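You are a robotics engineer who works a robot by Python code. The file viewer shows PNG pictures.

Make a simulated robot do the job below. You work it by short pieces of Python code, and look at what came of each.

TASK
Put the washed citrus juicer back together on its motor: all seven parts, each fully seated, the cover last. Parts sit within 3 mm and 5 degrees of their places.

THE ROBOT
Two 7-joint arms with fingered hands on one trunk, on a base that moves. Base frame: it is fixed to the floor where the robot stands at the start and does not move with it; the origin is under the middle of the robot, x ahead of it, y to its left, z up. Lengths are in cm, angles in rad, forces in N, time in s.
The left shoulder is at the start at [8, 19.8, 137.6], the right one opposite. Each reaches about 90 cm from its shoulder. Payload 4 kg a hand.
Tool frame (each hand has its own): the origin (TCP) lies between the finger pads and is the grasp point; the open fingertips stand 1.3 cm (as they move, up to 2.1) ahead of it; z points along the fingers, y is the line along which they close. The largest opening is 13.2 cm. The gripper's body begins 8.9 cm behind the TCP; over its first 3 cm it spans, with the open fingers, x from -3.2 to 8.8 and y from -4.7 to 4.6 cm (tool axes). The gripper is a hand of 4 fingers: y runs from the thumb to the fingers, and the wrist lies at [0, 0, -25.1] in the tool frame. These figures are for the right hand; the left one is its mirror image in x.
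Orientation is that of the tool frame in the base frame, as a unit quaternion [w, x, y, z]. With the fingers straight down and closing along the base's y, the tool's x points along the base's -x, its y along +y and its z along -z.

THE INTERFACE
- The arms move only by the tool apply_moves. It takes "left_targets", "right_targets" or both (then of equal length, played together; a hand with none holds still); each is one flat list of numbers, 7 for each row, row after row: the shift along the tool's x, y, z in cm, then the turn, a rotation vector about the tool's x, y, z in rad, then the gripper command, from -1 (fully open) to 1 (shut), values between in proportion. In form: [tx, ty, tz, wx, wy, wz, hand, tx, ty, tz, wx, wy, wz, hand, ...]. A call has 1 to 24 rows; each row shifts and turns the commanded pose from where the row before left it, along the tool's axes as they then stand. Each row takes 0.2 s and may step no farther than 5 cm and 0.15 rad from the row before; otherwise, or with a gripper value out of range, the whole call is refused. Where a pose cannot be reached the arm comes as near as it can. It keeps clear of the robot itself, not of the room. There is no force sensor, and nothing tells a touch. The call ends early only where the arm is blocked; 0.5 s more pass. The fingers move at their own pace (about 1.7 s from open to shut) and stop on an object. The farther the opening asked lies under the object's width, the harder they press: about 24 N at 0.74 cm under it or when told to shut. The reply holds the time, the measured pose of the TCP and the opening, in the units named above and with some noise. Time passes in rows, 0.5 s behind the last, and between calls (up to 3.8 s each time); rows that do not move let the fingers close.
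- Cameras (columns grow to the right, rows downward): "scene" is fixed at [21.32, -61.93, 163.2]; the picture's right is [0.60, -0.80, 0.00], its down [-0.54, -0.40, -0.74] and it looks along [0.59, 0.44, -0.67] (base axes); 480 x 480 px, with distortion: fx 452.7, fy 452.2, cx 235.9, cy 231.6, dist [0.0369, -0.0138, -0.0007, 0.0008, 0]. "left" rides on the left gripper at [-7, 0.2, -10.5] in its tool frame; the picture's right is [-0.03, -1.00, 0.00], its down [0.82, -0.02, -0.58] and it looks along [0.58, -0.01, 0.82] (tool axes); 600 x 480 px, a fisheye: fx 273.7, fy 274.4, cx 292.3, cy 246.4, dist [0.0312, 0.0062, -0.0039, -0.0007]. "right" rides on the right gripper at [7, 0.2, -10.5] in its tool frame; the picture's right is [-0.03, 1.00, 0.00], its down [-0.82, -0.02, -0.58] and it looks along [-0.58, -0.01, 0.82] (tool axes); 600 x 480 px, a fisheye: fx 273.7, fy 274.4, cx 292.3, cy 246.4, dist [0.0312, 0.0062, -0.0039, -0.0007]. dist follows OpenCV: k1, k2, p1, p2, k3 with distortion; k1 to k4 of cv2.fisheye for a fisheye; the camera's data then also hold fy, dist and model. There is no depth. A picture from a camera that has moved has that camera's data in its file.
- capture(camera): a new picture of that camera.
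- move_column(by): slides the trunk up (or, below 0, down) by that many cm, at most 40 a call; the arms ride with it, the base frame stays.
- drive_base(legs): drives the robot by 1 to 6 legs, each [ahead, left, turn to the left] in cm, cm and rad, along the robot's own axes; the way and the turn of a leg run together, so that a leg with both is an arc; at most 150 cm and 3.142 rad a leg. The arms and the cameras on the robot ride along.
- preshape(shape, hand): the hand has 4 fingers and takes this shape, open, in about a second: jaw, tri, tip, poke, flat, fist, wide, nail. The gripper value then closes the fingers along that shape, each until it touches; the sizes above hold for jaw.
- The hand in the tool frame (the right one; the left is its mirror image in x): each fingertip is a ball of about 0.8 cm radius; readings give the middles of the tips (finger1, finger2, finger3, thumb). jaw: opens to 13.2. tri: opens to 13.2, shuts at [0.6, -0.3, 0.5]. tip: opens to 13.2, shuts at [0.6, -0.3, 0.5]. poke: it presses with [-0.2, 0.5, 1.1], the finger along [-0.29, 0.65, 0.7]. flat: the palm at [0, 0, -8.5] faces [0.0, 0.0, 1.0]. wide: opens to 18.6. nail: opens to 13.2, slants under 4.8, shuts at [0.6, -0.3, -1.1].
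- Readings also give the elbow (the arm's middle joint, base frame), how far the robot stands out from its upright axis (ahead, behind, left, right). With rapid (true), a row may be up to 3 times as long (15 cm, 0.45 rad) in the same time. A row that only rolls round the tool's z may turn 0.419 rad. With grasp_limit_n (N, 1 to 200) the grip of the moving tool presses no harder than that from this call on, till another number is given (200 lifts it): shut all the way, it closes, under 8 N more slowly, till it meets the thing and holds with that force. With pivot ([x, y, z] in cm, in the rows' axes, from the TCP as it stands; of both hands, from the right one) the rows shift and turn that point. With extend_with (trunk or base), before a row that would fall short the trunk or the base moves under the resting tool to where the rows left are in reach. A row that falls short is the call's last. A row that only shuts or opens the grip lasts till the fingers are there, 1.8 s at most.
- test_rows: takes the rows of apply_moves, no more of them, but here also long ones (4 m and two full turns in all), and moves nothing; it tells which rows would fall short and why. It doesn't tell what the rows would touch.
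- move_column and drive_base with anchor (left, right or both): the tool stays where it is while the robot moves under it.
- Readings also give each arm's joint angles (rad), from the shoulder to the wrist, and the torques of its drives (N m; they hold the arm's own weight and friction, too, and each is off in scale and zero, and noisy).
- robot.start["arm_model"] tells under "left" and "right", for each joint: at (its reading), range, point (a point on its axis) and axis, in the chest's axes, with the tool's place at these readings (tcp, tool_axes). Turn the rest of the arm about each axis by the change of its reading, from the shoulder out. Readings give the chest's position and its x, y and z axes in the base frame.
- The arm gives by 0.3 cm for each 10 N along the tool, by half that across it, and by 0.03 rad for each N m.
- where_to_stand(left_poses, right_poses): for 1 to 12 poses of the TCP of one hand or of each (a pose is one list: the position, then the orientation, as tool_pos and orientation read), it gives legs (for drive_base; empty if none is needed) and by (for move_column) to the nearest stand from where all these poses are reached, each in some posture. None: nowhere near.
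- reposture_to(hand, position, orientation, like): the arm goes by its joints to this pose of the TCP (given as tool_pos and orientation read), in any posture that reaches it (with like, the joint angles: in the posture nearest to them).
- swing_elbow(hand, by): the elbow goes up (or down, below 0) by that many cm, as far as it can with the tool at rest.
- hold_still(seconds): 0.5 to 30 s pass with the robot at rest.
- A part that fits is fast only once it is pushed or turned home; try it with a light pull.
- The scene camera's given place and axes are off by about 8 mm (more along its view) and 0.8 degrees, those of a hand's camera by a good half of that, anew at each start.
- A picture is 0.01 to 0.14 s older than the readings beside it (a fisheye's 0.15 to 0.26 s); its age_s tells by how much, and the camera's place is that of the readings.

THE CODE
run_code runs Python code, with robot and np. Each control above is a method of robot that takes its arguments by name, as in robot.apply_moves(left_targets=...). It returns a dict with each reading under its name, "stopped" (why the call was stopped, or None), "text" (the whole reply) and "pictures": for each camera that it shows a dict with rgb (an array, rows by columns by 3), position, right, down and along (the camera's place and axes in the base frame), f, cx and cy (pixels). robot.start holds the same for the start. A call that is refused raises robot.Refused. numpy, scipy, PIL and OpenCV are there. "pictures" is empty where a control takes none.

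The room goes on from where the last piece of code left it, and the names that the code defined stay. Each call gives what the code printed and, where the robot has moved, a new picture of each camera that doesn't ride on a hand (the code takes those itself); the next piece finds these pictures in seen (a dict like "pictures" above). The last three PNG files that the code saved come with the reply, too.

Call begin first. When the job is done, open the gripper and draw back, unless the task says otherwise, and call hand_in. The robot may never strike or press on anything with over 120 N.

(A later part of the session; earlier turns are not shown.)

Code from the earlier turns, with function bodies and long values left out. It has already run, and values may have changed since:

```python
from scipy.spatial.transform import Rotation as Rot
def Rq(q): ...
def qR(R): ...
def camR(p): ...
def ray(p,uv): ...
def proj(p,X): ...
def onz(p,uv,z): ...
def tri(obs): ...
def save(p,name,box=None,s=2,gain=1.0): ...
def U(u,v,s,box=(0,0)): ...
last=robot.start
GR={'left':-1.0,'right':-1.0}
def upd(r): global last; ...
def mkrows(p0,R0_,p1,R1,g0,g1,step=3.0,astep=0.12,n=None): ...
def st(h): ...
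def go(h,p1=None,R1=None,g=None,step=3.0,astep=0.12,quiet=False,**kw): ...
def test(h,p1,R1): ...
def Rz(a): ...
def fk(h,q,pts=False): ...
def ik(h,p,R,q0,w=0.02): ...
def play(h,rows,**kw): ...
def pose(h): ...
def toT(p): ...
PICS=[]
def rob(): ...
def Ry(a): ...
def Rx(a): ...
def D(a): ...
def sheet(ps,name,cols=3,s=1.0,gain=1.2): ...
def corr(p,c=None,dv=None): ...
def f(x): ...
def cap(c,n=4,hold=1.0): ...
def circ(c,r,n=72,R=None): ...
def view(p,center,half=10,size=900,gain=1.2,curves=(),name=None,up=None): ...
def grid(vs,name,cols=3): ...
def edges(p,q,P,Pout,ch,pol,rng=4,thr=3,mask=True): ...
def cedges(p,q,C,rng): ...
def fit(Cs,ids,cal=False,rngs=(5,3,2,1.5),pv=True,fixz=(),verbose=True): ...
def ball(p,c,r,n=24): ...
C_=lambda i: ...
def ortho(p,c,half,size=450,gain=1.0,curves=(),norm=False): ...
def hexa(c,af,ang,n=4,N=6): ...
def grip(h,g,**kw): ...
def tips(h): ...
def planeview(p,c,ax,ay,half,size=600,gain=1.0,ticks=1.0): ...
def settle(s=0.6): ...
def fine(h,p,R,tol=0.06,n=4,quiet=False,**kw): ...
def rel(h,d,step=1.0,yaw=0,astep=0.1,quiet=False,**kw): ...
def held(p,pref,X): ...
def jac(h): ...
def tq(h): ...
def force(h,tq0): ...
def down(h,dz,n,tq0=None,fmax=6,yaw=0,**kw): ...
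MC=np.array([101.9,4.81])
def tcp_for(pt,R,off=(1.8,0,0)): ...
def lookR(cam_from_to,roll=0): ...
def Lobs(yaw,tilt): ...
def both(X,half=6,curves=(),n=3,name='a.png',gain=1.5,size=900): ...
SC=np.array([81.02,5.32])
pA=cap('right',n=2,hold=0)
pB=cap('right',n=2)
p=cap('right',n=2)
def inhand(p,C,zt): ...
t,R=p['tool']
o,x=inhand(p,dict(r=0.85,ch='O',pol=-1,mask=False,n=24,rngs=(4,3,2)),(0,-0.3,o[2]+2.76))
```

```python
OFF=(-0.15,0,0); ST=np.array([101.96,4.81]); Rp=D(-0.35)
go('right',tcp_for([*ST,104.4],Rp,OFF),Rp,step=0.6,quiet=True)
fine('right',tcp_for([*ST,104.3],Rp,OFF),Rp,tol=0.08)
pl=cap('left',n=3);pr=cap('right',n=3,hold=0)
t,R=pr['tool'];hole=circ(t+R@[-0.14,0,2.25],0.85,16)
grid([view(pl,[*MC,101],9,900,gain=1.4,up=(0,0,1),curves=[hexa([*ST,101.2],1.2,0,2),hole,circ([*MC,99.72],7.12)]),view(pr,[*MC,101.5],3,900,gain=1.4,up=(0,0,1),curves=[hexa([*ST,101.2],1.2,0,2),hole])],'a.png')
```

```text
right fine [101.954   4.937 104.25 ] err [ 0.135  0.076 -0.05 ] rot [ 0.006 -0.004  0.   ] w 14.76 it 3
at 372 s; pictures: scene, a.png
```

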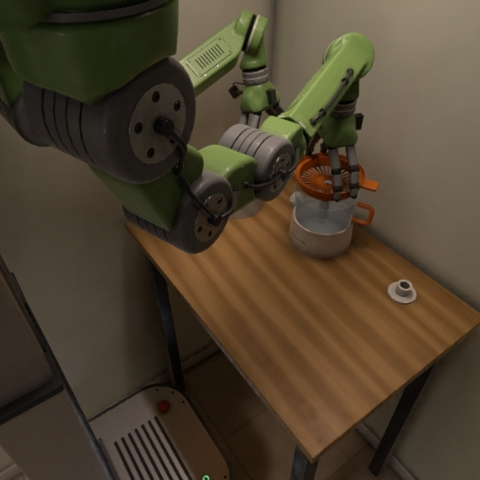

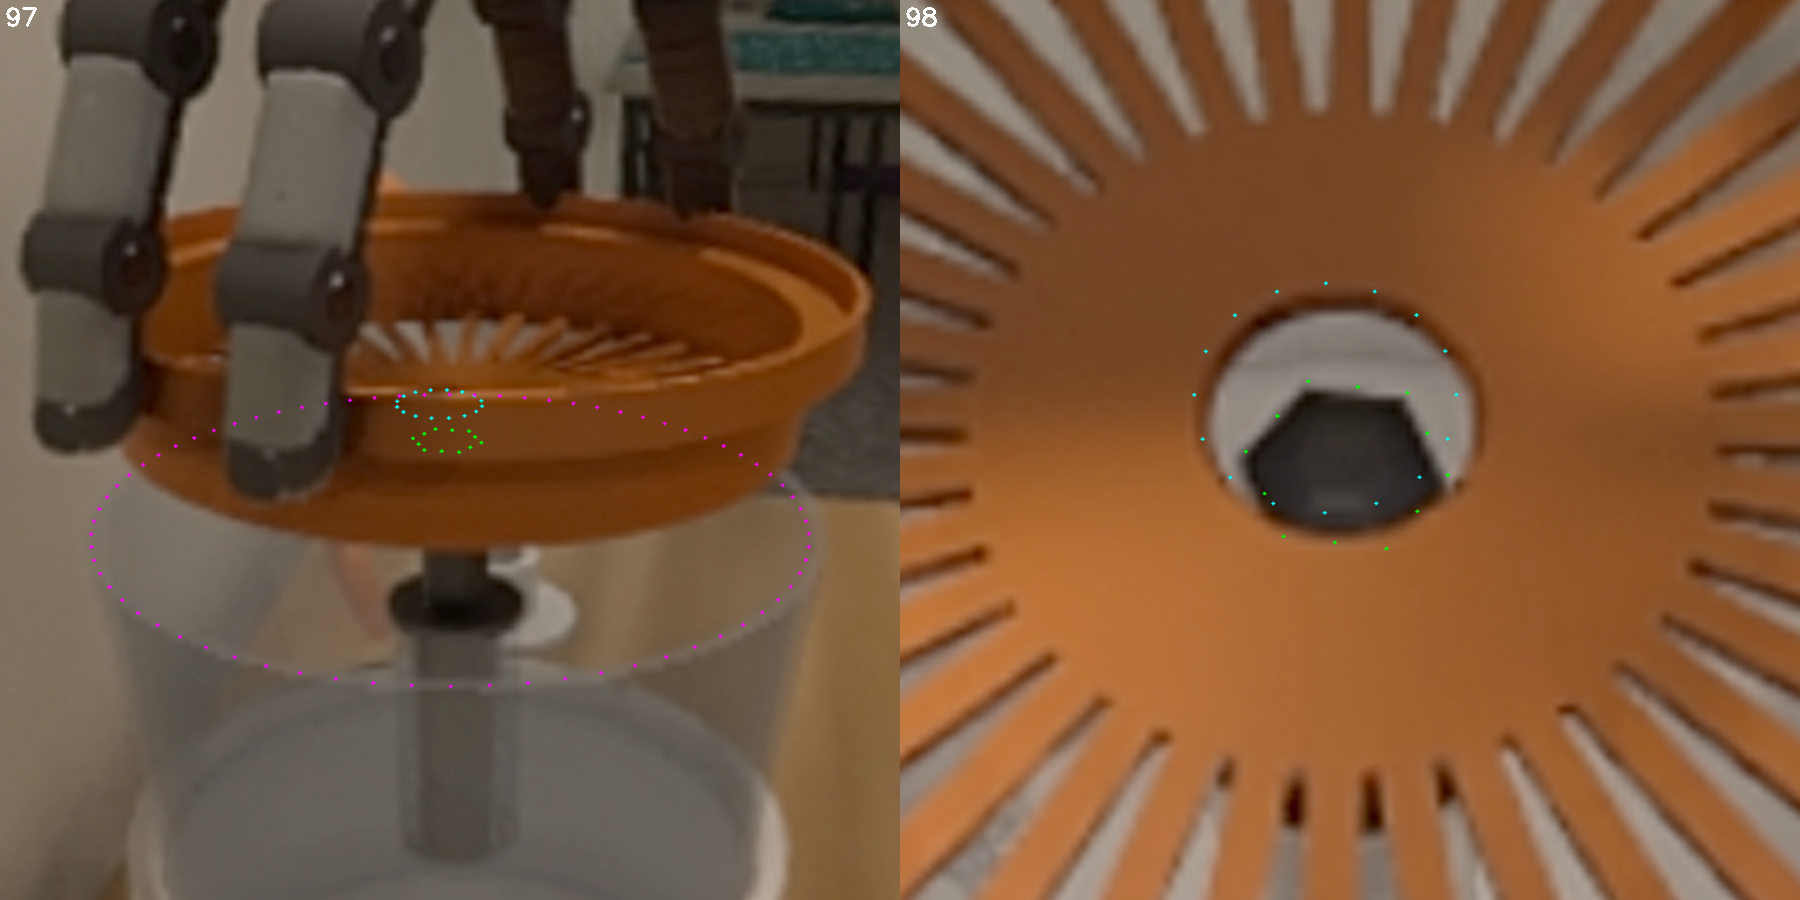

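```python
rel('right',[0,0,-0.2],quiet=True);settle();tq0=tq('right')
down('right',0.3,4,tq0,fmax=4)
pr=cap('right',n=2)
t,R=pr['tool'];hole=circ(t+R@[-0.14,0,2.25],0.85,16)
view(pr,[*MC,100.5],3,700,gain=1.4,up=(0,0,1),curves=[hexa([*ST,101.2],1.2,0,2),hole],name='a.png');
```

```text
[102.068   5.005 103.79 ] F [-0.3 -0.1  0.4] w 14.76 tilt [0.004 0.006]
[101.877   4.913 103.41 ] F [ 0.3 -0.6 -0.3] w 14.76 tilt [0.004 0.006]
[101.937   4.827 103.2  ] F [ 0.3  0.3 -0.1] w 14.76 tilt [0.004 0.006]
[101.919   4.915 102.84 ] F [ 0.4  0.2 -0.2] w 14.79 tilt [0.004 0.006]
at 378 s; pictures: scene, a.png
```

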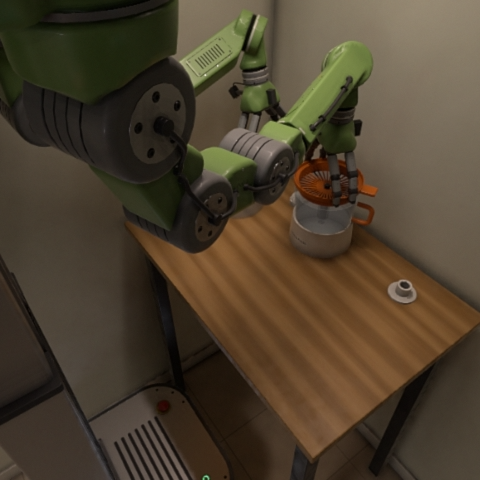

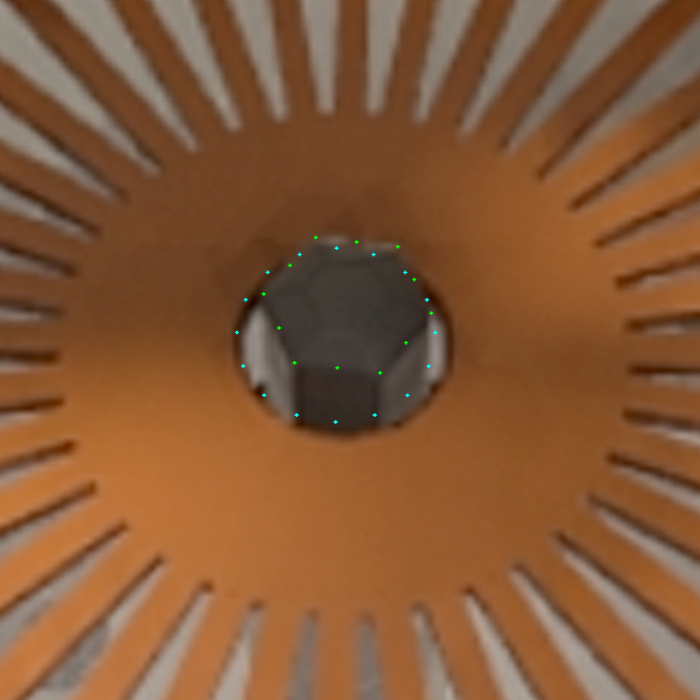

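```python
rel('right',[0,-0.03,-1.2],step=0.3);settle()
down('right',0.22,9,tq0,fmax=5)
pl=cap('left',n=3);pr=cap('right',n=2,hold=0)
grid([view(pl,[*MC,99],9,900,gain=1.4,up=(0,0,1),curves=[circ([*MC,99.72],7.6),circ([*MC,100.66],7.6)]),view(pr,[*MC,99],11,900,gain=1.4,up=(0,0,1),curves=[circ([*MC,100.66],7.6)])],'a.png')
```

```text
right rel [102.005   4.744 101.65 ] moved [ 0.083 -0.162 -1.18 ] z [ 0.004  0.004 -1.   ] w 14.79
[101.94   4.88 101.39] F [-0.  -0.3  0.2] w 14.79 tilt [0.002 0.004]
[101.864   4.856 101.16 ] F [ 1.2  0.9 -0.8] w 14.79 tilt [0.004 0.004]
[101.909   4.881 101.03 ] F [ 0.5 -0.1 -0.3] w 14.79 tilt [0.004 0.004]
[101.937   4.827 100.68 ] F [ 0.3 -0.6 -0.2] w 14.79 tilt [0.004 0.004]
[102.009   4.797 100.64 ] F [ 0.5  0.4 -0.3] w 14.79 tilt [0.004 0.004]
[101.861   4.834 100.4  ] F [-0.2  0.   1.1] w 14.79 tilt [0.004 0.004]
[102.021   4.791 100.3  ] F [-1.3 -1.5  4.7] w 14.8 tilt [-0.    -0.002]
[102.018   4.8   100.27 ] F [-0.1 -1.   7.4] w 14.78 tilt [ 0.002 -0.002]
at 390 s; pictures: scene, a.png
```

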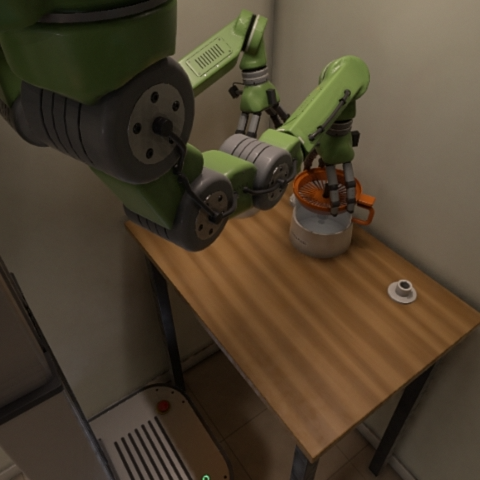

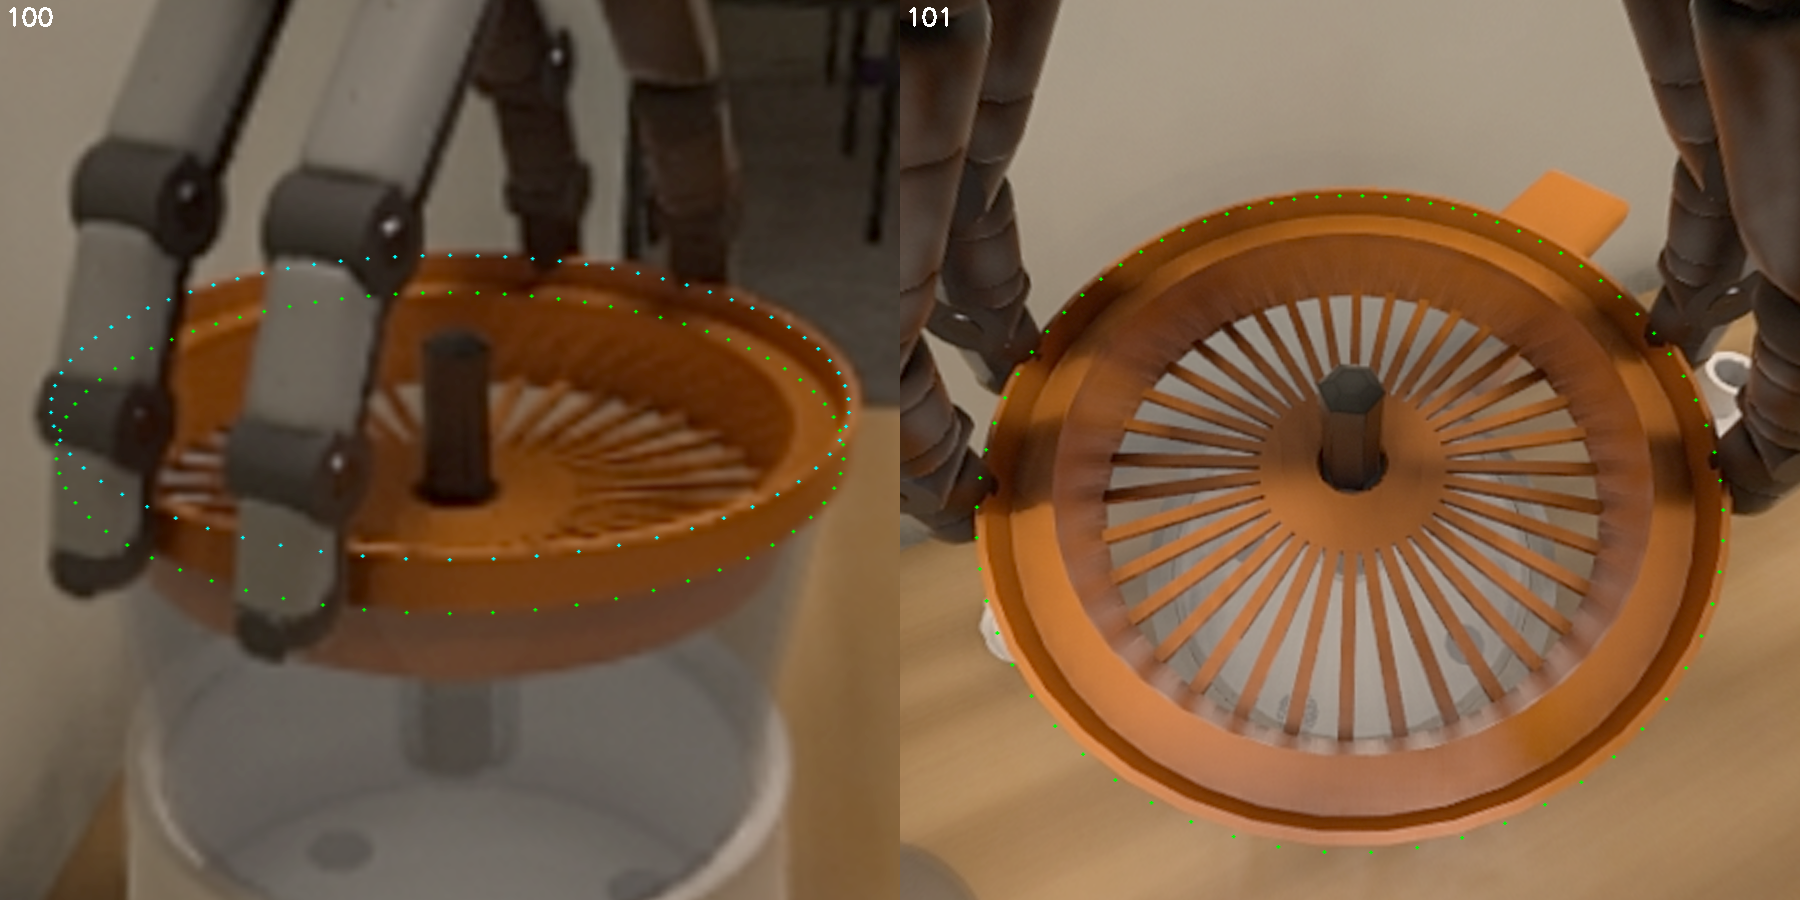

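```python
rel('right',[0,0,0.25],quiet=True)
grip('right',-0.78); grip('right',-0.92)
rel('right',[0,0,5.5],step=1)
upd(robot.preshape(shape='jaw',hand='right')); GR['right']=-1
ps=[cap('right',n=3),cap('left',n=3,hold=0)]
go('right',(92,0,108),Ry(-0.25)@D(0.2),quiet=True); ps.append(cap('right',n=3))
go('right',(98,-9,106),Rx(0.25)@D(1.3),quiet=True); ps.append(cap('right',n=3))
Cq={'srim':dict(x=np.array([*MC,100.7,7.6]),ch='O',pol=1,side=1,maxr=3),
'motor':dict(x=np.array([*MC,92.48,7.1]),ch='B',pol=1,thr=5,maxr=2,side=-1,smin=0.3)}
fit(Cq,[p['id'] for p in ps],rngs=(4,3,2.5))
grid([view(p,[*MC,98],11,800,gain=1.3,up=(0,0,1),curves=[circ(Cq['srim']['x'][:3],7.6,36),circ([*MC,99.72],7.6,36),circ([*MC,92.48],7.1,36)]) for p in ps],'a.png',2)
```

```text
right rel [101.882   4.799 105.69 ] moved [-0.139 -0.024  5.58 ] z [ 0.004 -0.    -1.   ] w 17.81
srim [101.852   4.832 100.844   7.601] n 188 mad 0.09
motor [101.892   4.892  92.486   7.08 ] n 47 mad 0.11
at 402 s; pictures: scene, a.png
```

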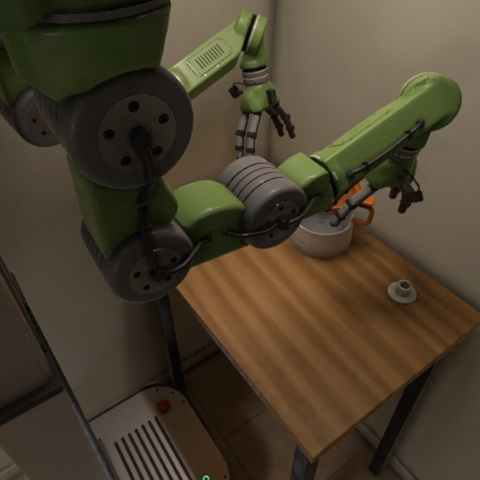

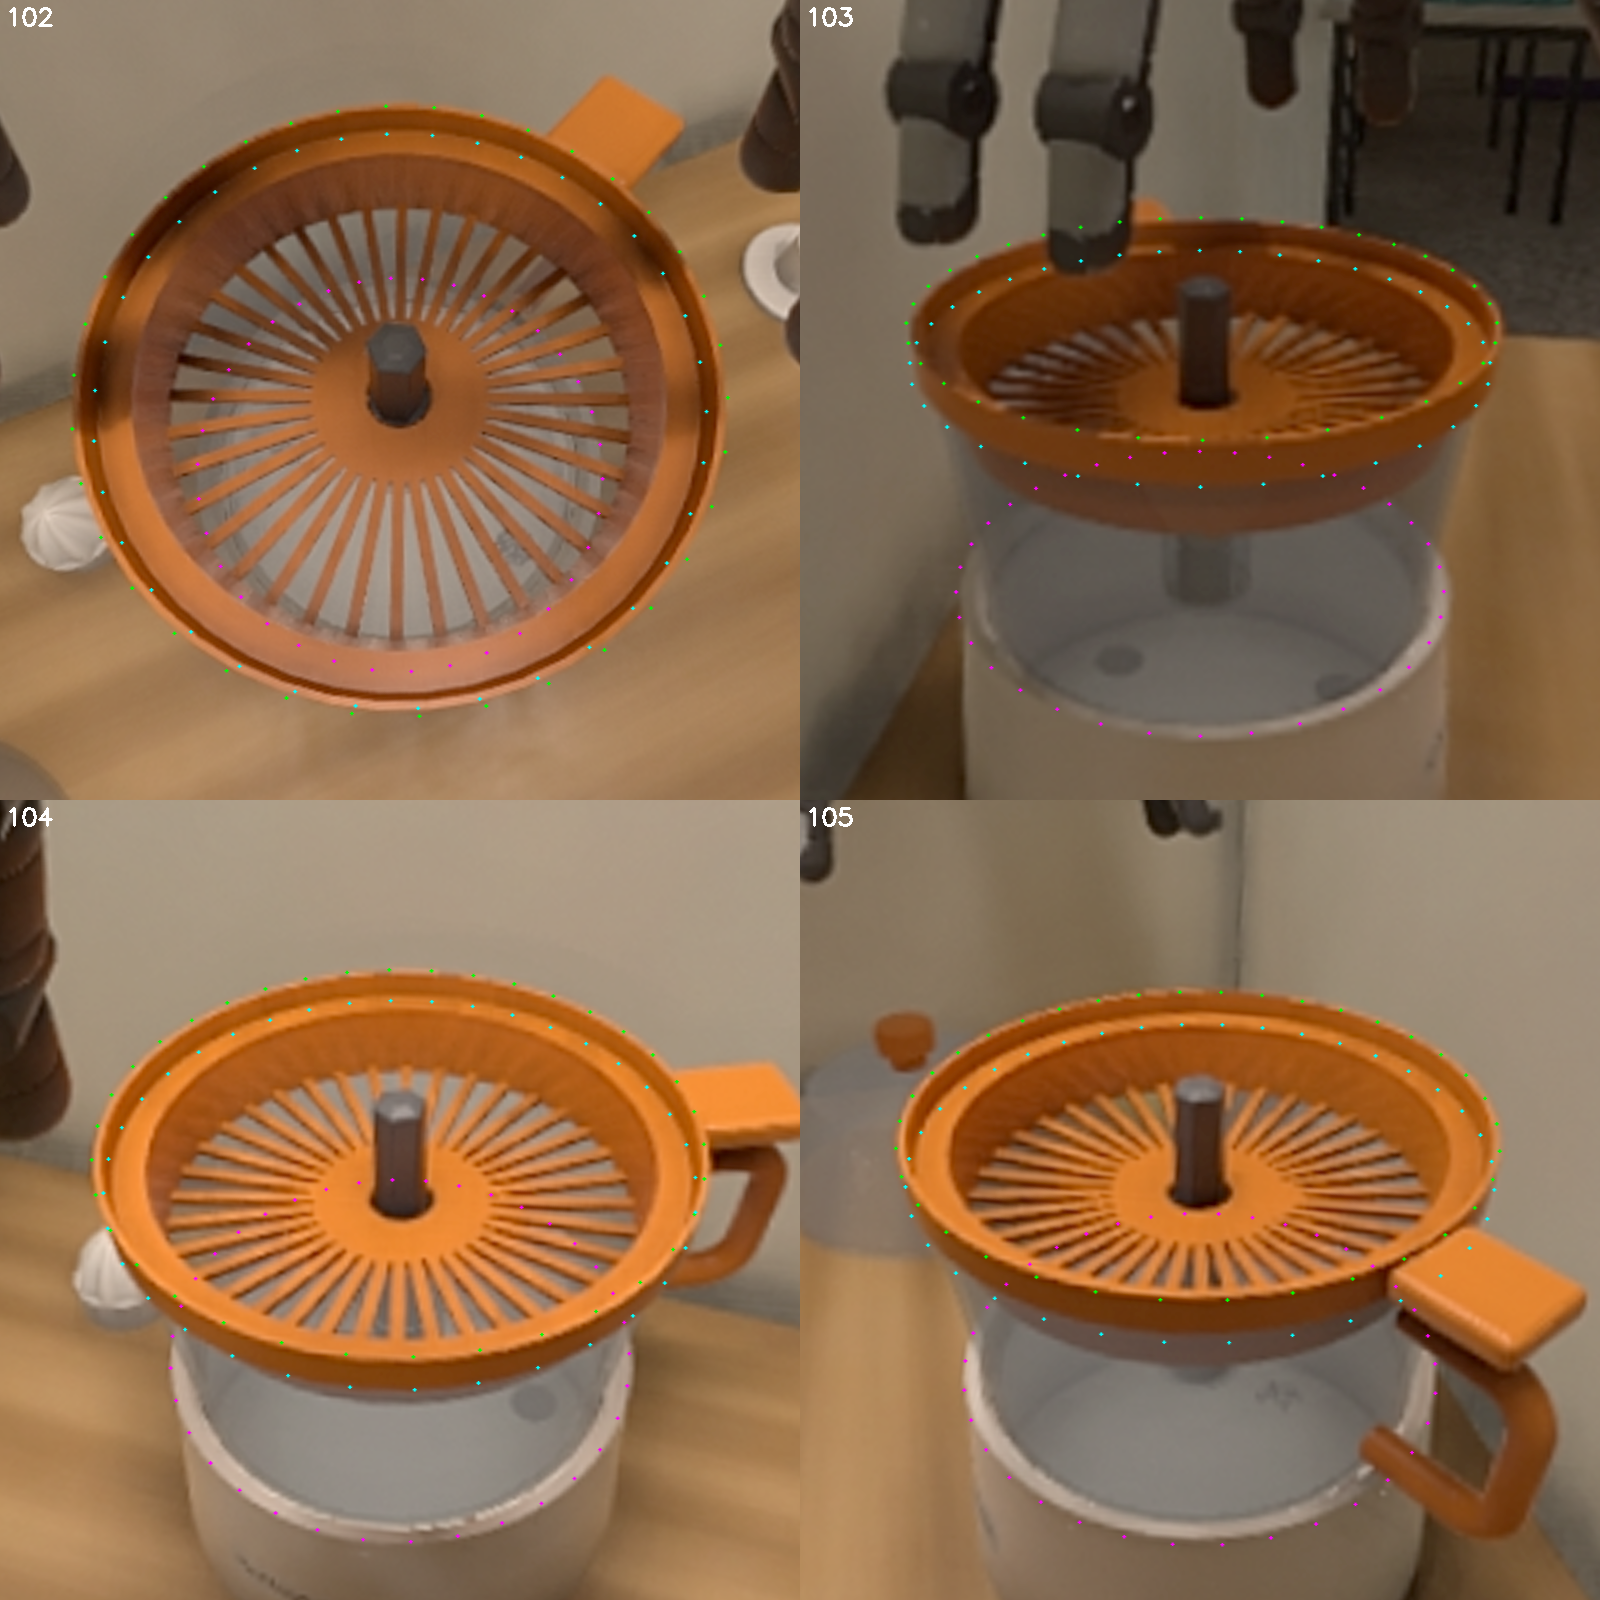

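```python
def Robs(yaw,tilt): return Rz(yaw)@Ry(-tilt)@D(0)
go('right',(98,-14,104),Robs(1.35,0.35),quiet=True); st('right')
HB=np.array([73.51,25.14])
go('left',(88,23,104),D(2.6),quiet=True)
go('left',(79,25,97),D(np.pi),quiet=True); st('left')
go('left',(78,25,91),D(np.pi),quiet=True); st('left')
p=cap('left',n=4)
grid([ortho(q,[*HB,86.83],h,600,gain=1.2) for h in (6,2) for q in (PICS[41],PICS[47],p)],'a.png')
grid([view(PICS[i],[*HB,86],6,600,gain=1.3,up=(0,0,1)) for i in (1,36,95)],'b.png')
```

```text
right pos [ 97.963 -13.877 103.78 ] z [ 0.078  0.334 -0.939] y [-0.976  0.216 -0.004] w 13.11 q [0.187, -0.101, 1.255, 0.682, 2.683, 2.267, -0.702] t 403.3
left pos [78.79  24.965 97.   ] z [-0.002 -0.    -1.   ] y [-0.003 -1.     0.   ] w 13.19 q [-0.023, -0.689, 0.977, 1.625, 2.185, 2.464, 0.635] t 407.5
left pos [77.897 25.194 90.86 ] z [-0.002  0.002 -1.   ] y [-0.003 -1.    -0.002] w 13.19 q [-0.017, -0.616, 0.75, 1.639, 2.354, 2.217, 0.799] t 408.5
at 410 s; pictures: scene, a.png, b.png
```

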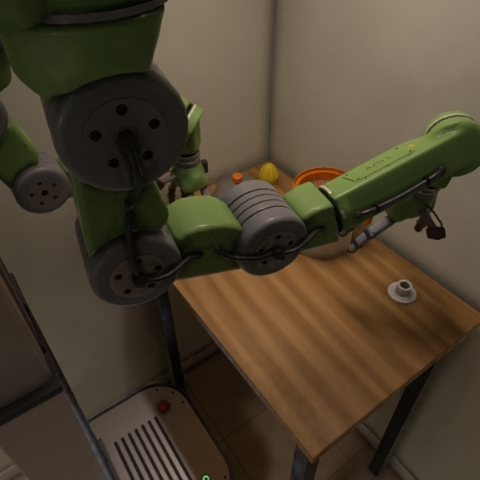

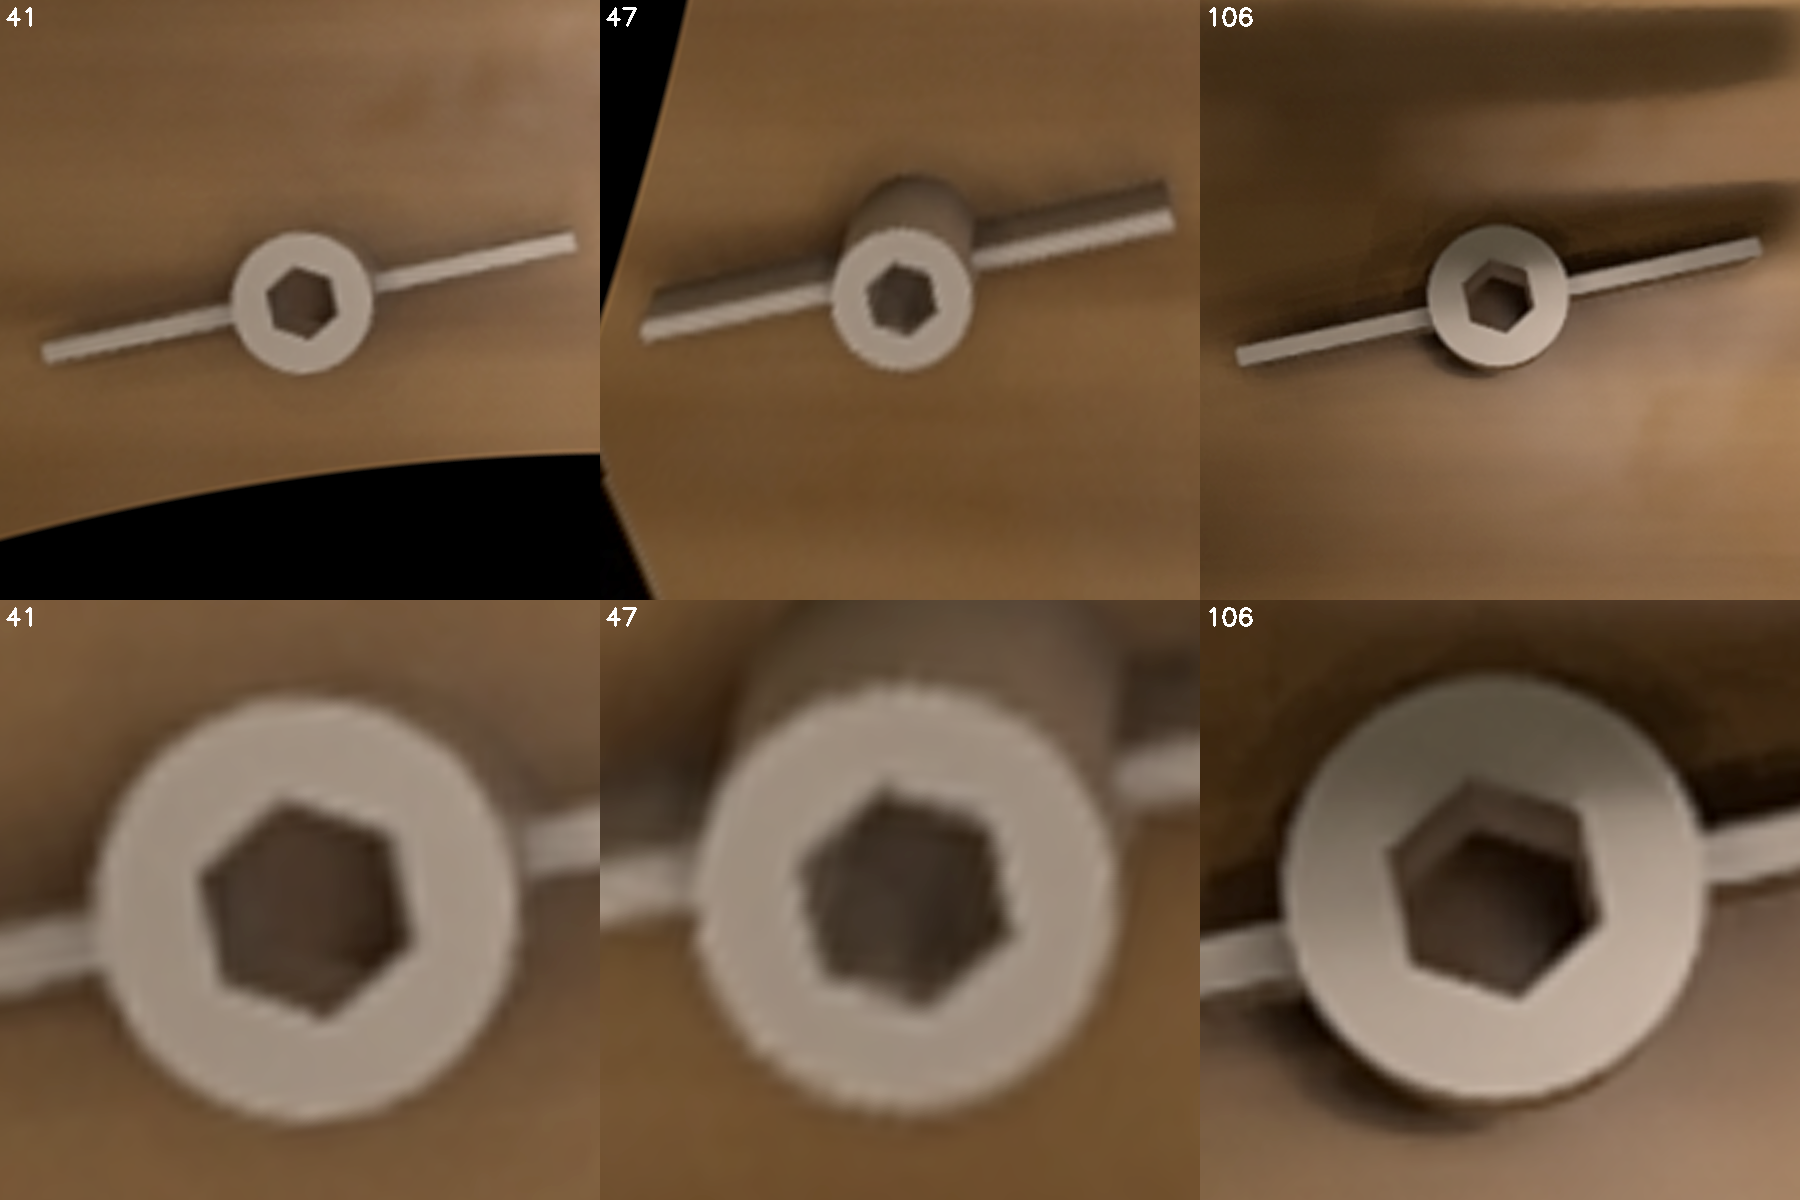

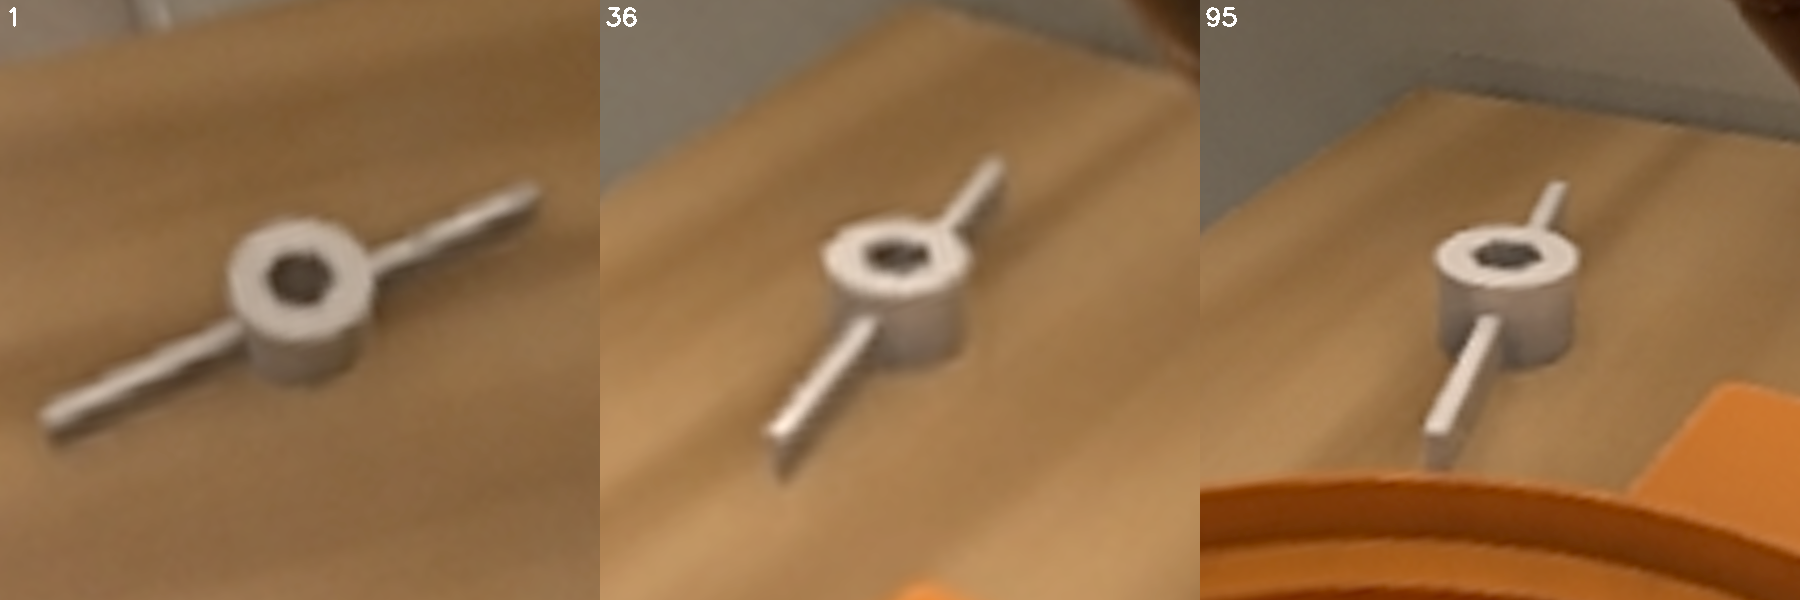

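```python
HB=np.array([73.55,25.15]); aH=np.pi+np.radians(12)
test('left',(*HB,86.4),D(aH))
go('left',(*HB,91),D(aH),g=0.3,quiet=True)
fine('left',(*HB,89),D(aH),tol=0.1); st('left')
p=cap('left',n=3);t,R=p['tool']
view(p,[*HB,86.5],6,900,gain=1.5,curves=[circ([*HB,86.83],1.41,24),hexa([*HB,86.83],1.32,np.radians(12),2)]+[ball(p,t+R@x,0.8) for x in tips('left')],name='a.png');
```

```text
every row is in reach
left fingertips at the last pose, as now bent (base frame): [[75.3, -5.9, 85.9], [78.9, -6.2, 85.9], [80.3, 8.5, 85.9], [76.8, 8.9, 85.9]]
left fine [73.541 25.059 88.87 ] err [-0.009 -0.091 -0.13 ] rot [-0.003  0.003  0.003] w 4.54 it 3
left pos [73.541 25.059 88.87 ] z [-0.003 -0.003 -1.   ] y [ 0.21  -0.978  0.002] w 4.54 q [-0.021, -0.709, 0.646, 1.772, 2.421, 2.114, 1.077] t 415.9
at 417 s; pictures: scene, a.png
```

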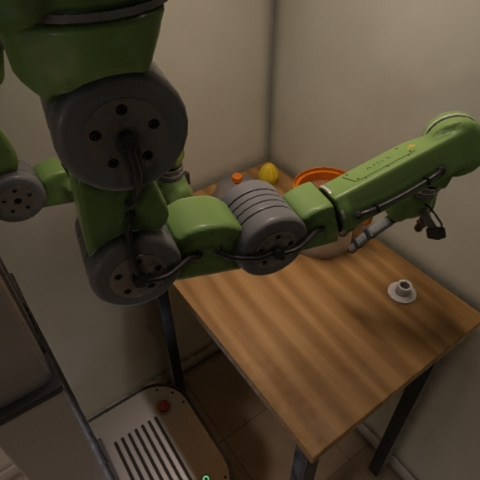

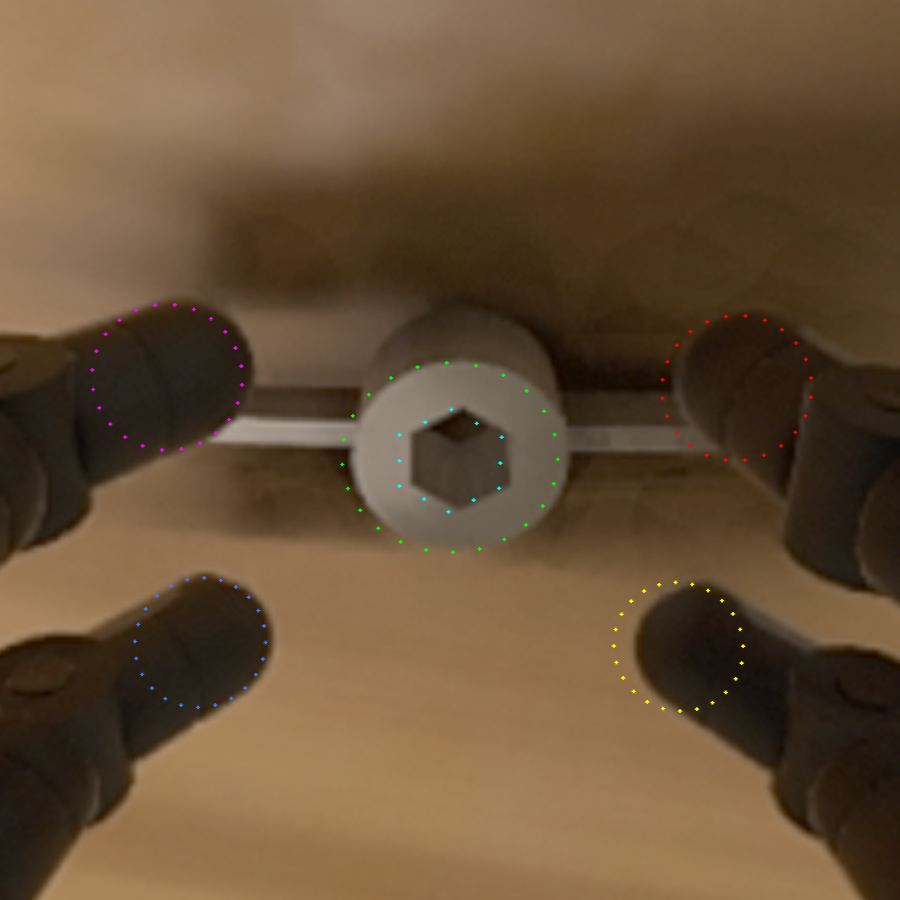

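```python
HE={}
for c in ('left','right'):
    L=[p for p in PICS if p['cam']==c and p['id']>=31 and 'tool' in p]
    HE[c]=(np.median([p['tool'][1].T@(p['position']-p['tool'][0]) for p in L],0),Rot.from_matrix([p['tool'][1].T@camR(p) for p in L]).mean().as_matrix())
    print(c,HE[c][0],np.std([p['tool'][1].T@(p['position']-p['tool'][0]) for p in L],0))
def rigid(p):
    t,R=p['tool'];o,Rc=HE[p['cam']];p['position']=t+R@o;p['right'],p['down'],p['along']=(R@Rc).T;return p
_cap=cap
def cap(c,n=4,hold=1.0):
    p=_cap(c,n,hold); return rigid(p) if c!='scene' else p
go('left',(*HB,86.55),D(aH),step=0.6,quiet=True)
fine('left',(*HB,86.5),D(aH),tol=0.08)
grip('left',0.5); grip('left',1,grasp_limit_n=5); settle(2); print(last['left_gripper_width'],tips('left'))
grip('left',1,grasp_limit_n=8); settle(1); print(last['left_gripper_width'],tips('left')); st('left')
pA=cap('left',n=3,hold=0)
rel('left',[0,0,2],step=0.5)
pB=cap('left',n=3);print(last['left_gripper_width'],tips('left'))
grid([view(q,held(q,pA,[*HB,86.5]),5,900,gain=1.7,curves=[held(q,pA,circ([*HB,86.83],1.41,24)),held(q,pA,hexa([*HB,86.83],1.32,np.radians(12),2))]) for q in (pA,pB)],'a.png')
```

```text
left [ -6.98    0.124 -10.553] [0.105 0.101 0.09 ]
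right [  6.897   0.216 -10.514] [0.086 0.084 0.09 ]
left fine [73.56  25.097 86.45 ] err [ 0.01  -0.053 -0.05 ] rot [ 0.002 -0.001 -0.001] w 4.67 it 3
0.0 [[-1.83  0.41  0.35]
 [ 1.89  0.24  0.43]
 [ 1.8  -0.34  0.42]
 [-1.89 -0.43  0.38]]
0.0 [[-1.72  0.4   0.42]
 [ 1.89  0.24  0.43]
 [ 1.75 -0.42  0.49]
 [-1.89 -0.29  0.44]]
left pos [73.564 25.119 86.41 ] z [ 0.001  0.002 -1.   ] y [ 0.206 -0.978 -0.002] w 0.0 q [-0.026, -0.668, 0.578, 1.731, 2.473, 2.007, 1.141] t 429.6
left rel [73.482 25.176 88.34 ] moved [-0.082  0.058  1.93 ] z [ 0.001  0.002 -1.   ] w 0.0
0.0 [[-1.78  0.28  0.41]
 [ 1.89  0.24  0.43]
 [ 1.75 -0.42  0.49]
 [-2.01 -0.15  0.4 ]]
at 432 s; pictures: scene, a.png
```

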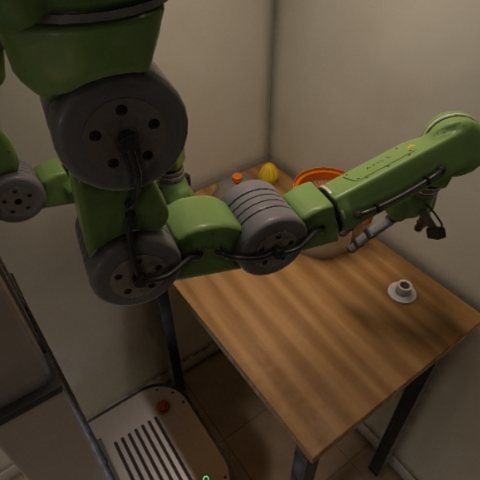

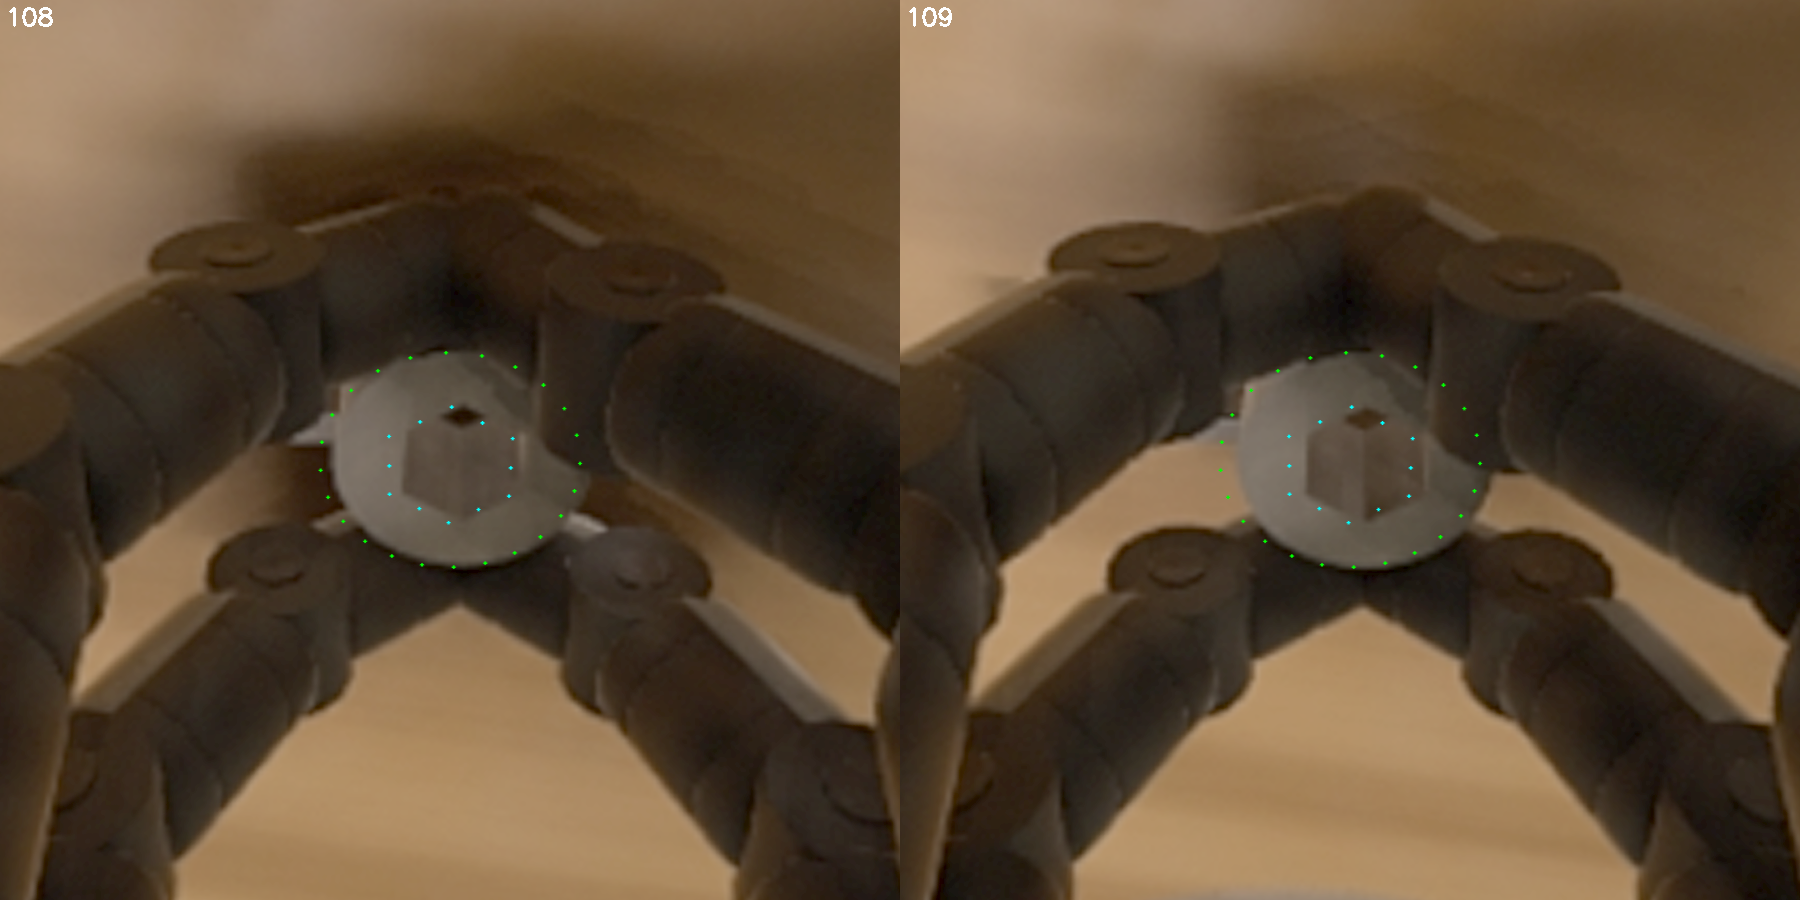

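```python
go('left',(76,24,96),D(aH),step=1.0,quiet=True)
go('left',(86,17,104.5),D(np.pi),step=1.2,astep=0.05,quiet=True)
p=cap('left',n=2)
t,R=p['tool']
view(p,t,5,700,gain=1.7,curves=[held(p,pA,circ([*HB,86.83],1.41,24)),held(p,pA,hexa([*HB,86.83],1.32,np.radians(12),2))],name='b.png')
go('left',(*ST,104.5),D(np.pi),step=1.2)
pl=cap('left',n=3);pr=cap('right',n=3,hold=0)
t,R=pl['tool']
cur=[held(pl,pA,circ([*HB,86.83],1.41,24)),held(pl,pA,hexa([*HB,86.83],1.32,np.radians(12),2)),hexa([*ST,101.2],1.22,0,2),held(pl,pA,circ([*HB,85],1.41,24))]
grid([view(pl,t,5,900,gain=1.7,up=(0,0,1),curves=cur),view(pr,[*ST,102.5],7,900,gain=1.5,up=(0,0,1),curves=cur)],'a.png')
```

```text
left at [101.89    4.675 104.68 ] err [-0.07  -0.135  0.18 ] rot err [0.    0.    0.001] w 0.0
at 443 s; pictures: scene, b.png, a.png
```

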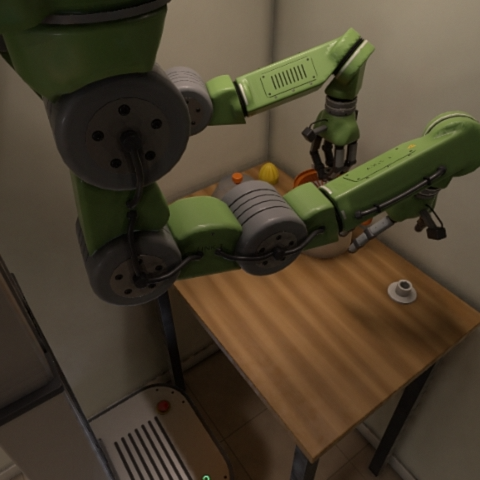

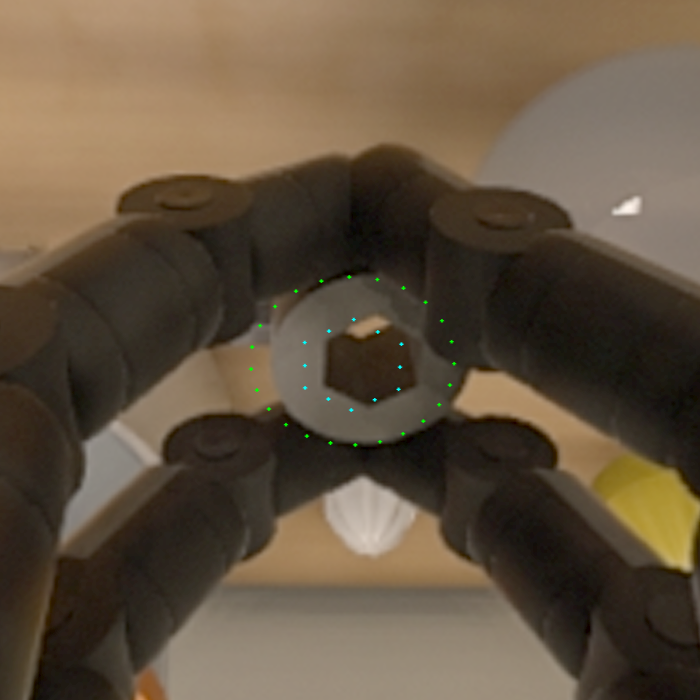

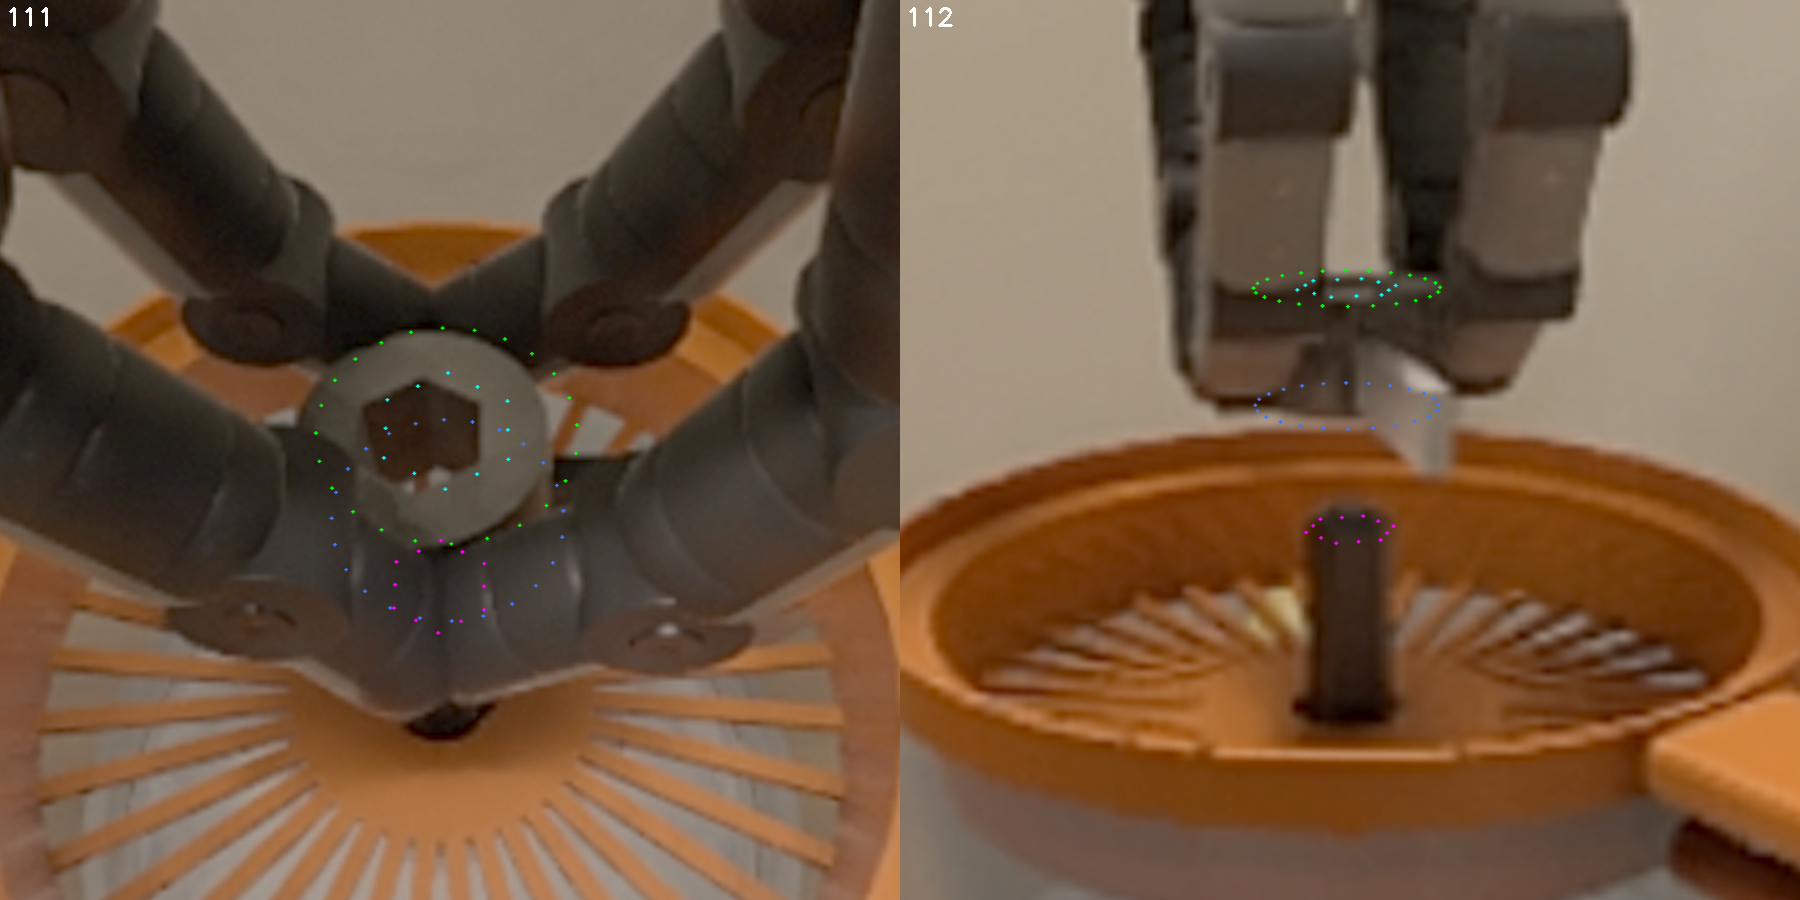

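```python
def swp(c,ang,Rt=np.eye(3)):
    c=np.array(c);d=Rt@np.array([np.cos(ang+np.pi/2),np.sin(ang+np.pi/2),0]);z=Rt[:,2]
    top=[c+d*s_-z*0.7 for s_ in np.arange(-5.6,5.61,0.4)];bot=[c+d*s_-z*1.8 for s_ in np.arange(-5.6,5.61,0.4)]
    return [circ(c,1.41,24,Rt),(hexa([0,0,0],1.32,ang,2)@Rt.T)+c,np.array(top),np.array(bot)]
t,R=pl['tool'];c=t+R@[0.0,-0.3,-0.4]
cur=swp(c,0)
grid([view(pl,t,7,900,gain=2,up=(0,0,1),curves=cur),view(pr,[*ST,103.5],4,900,gain=1.5,up=(0,0,1),curves=cur),
view(PICS[95],[*HB,86],4,900,gain=1.3,up=(0,0,1),curves=swp([73.51,25.14,86.83],np.radians(12))),ortho(pl,c,2,900,gain=1.8,curves=cur[:2])],'a.png',2)
print(c)
```

```text
[101.892   4.967 105.069]
at 443 s; pictures: a.png
```

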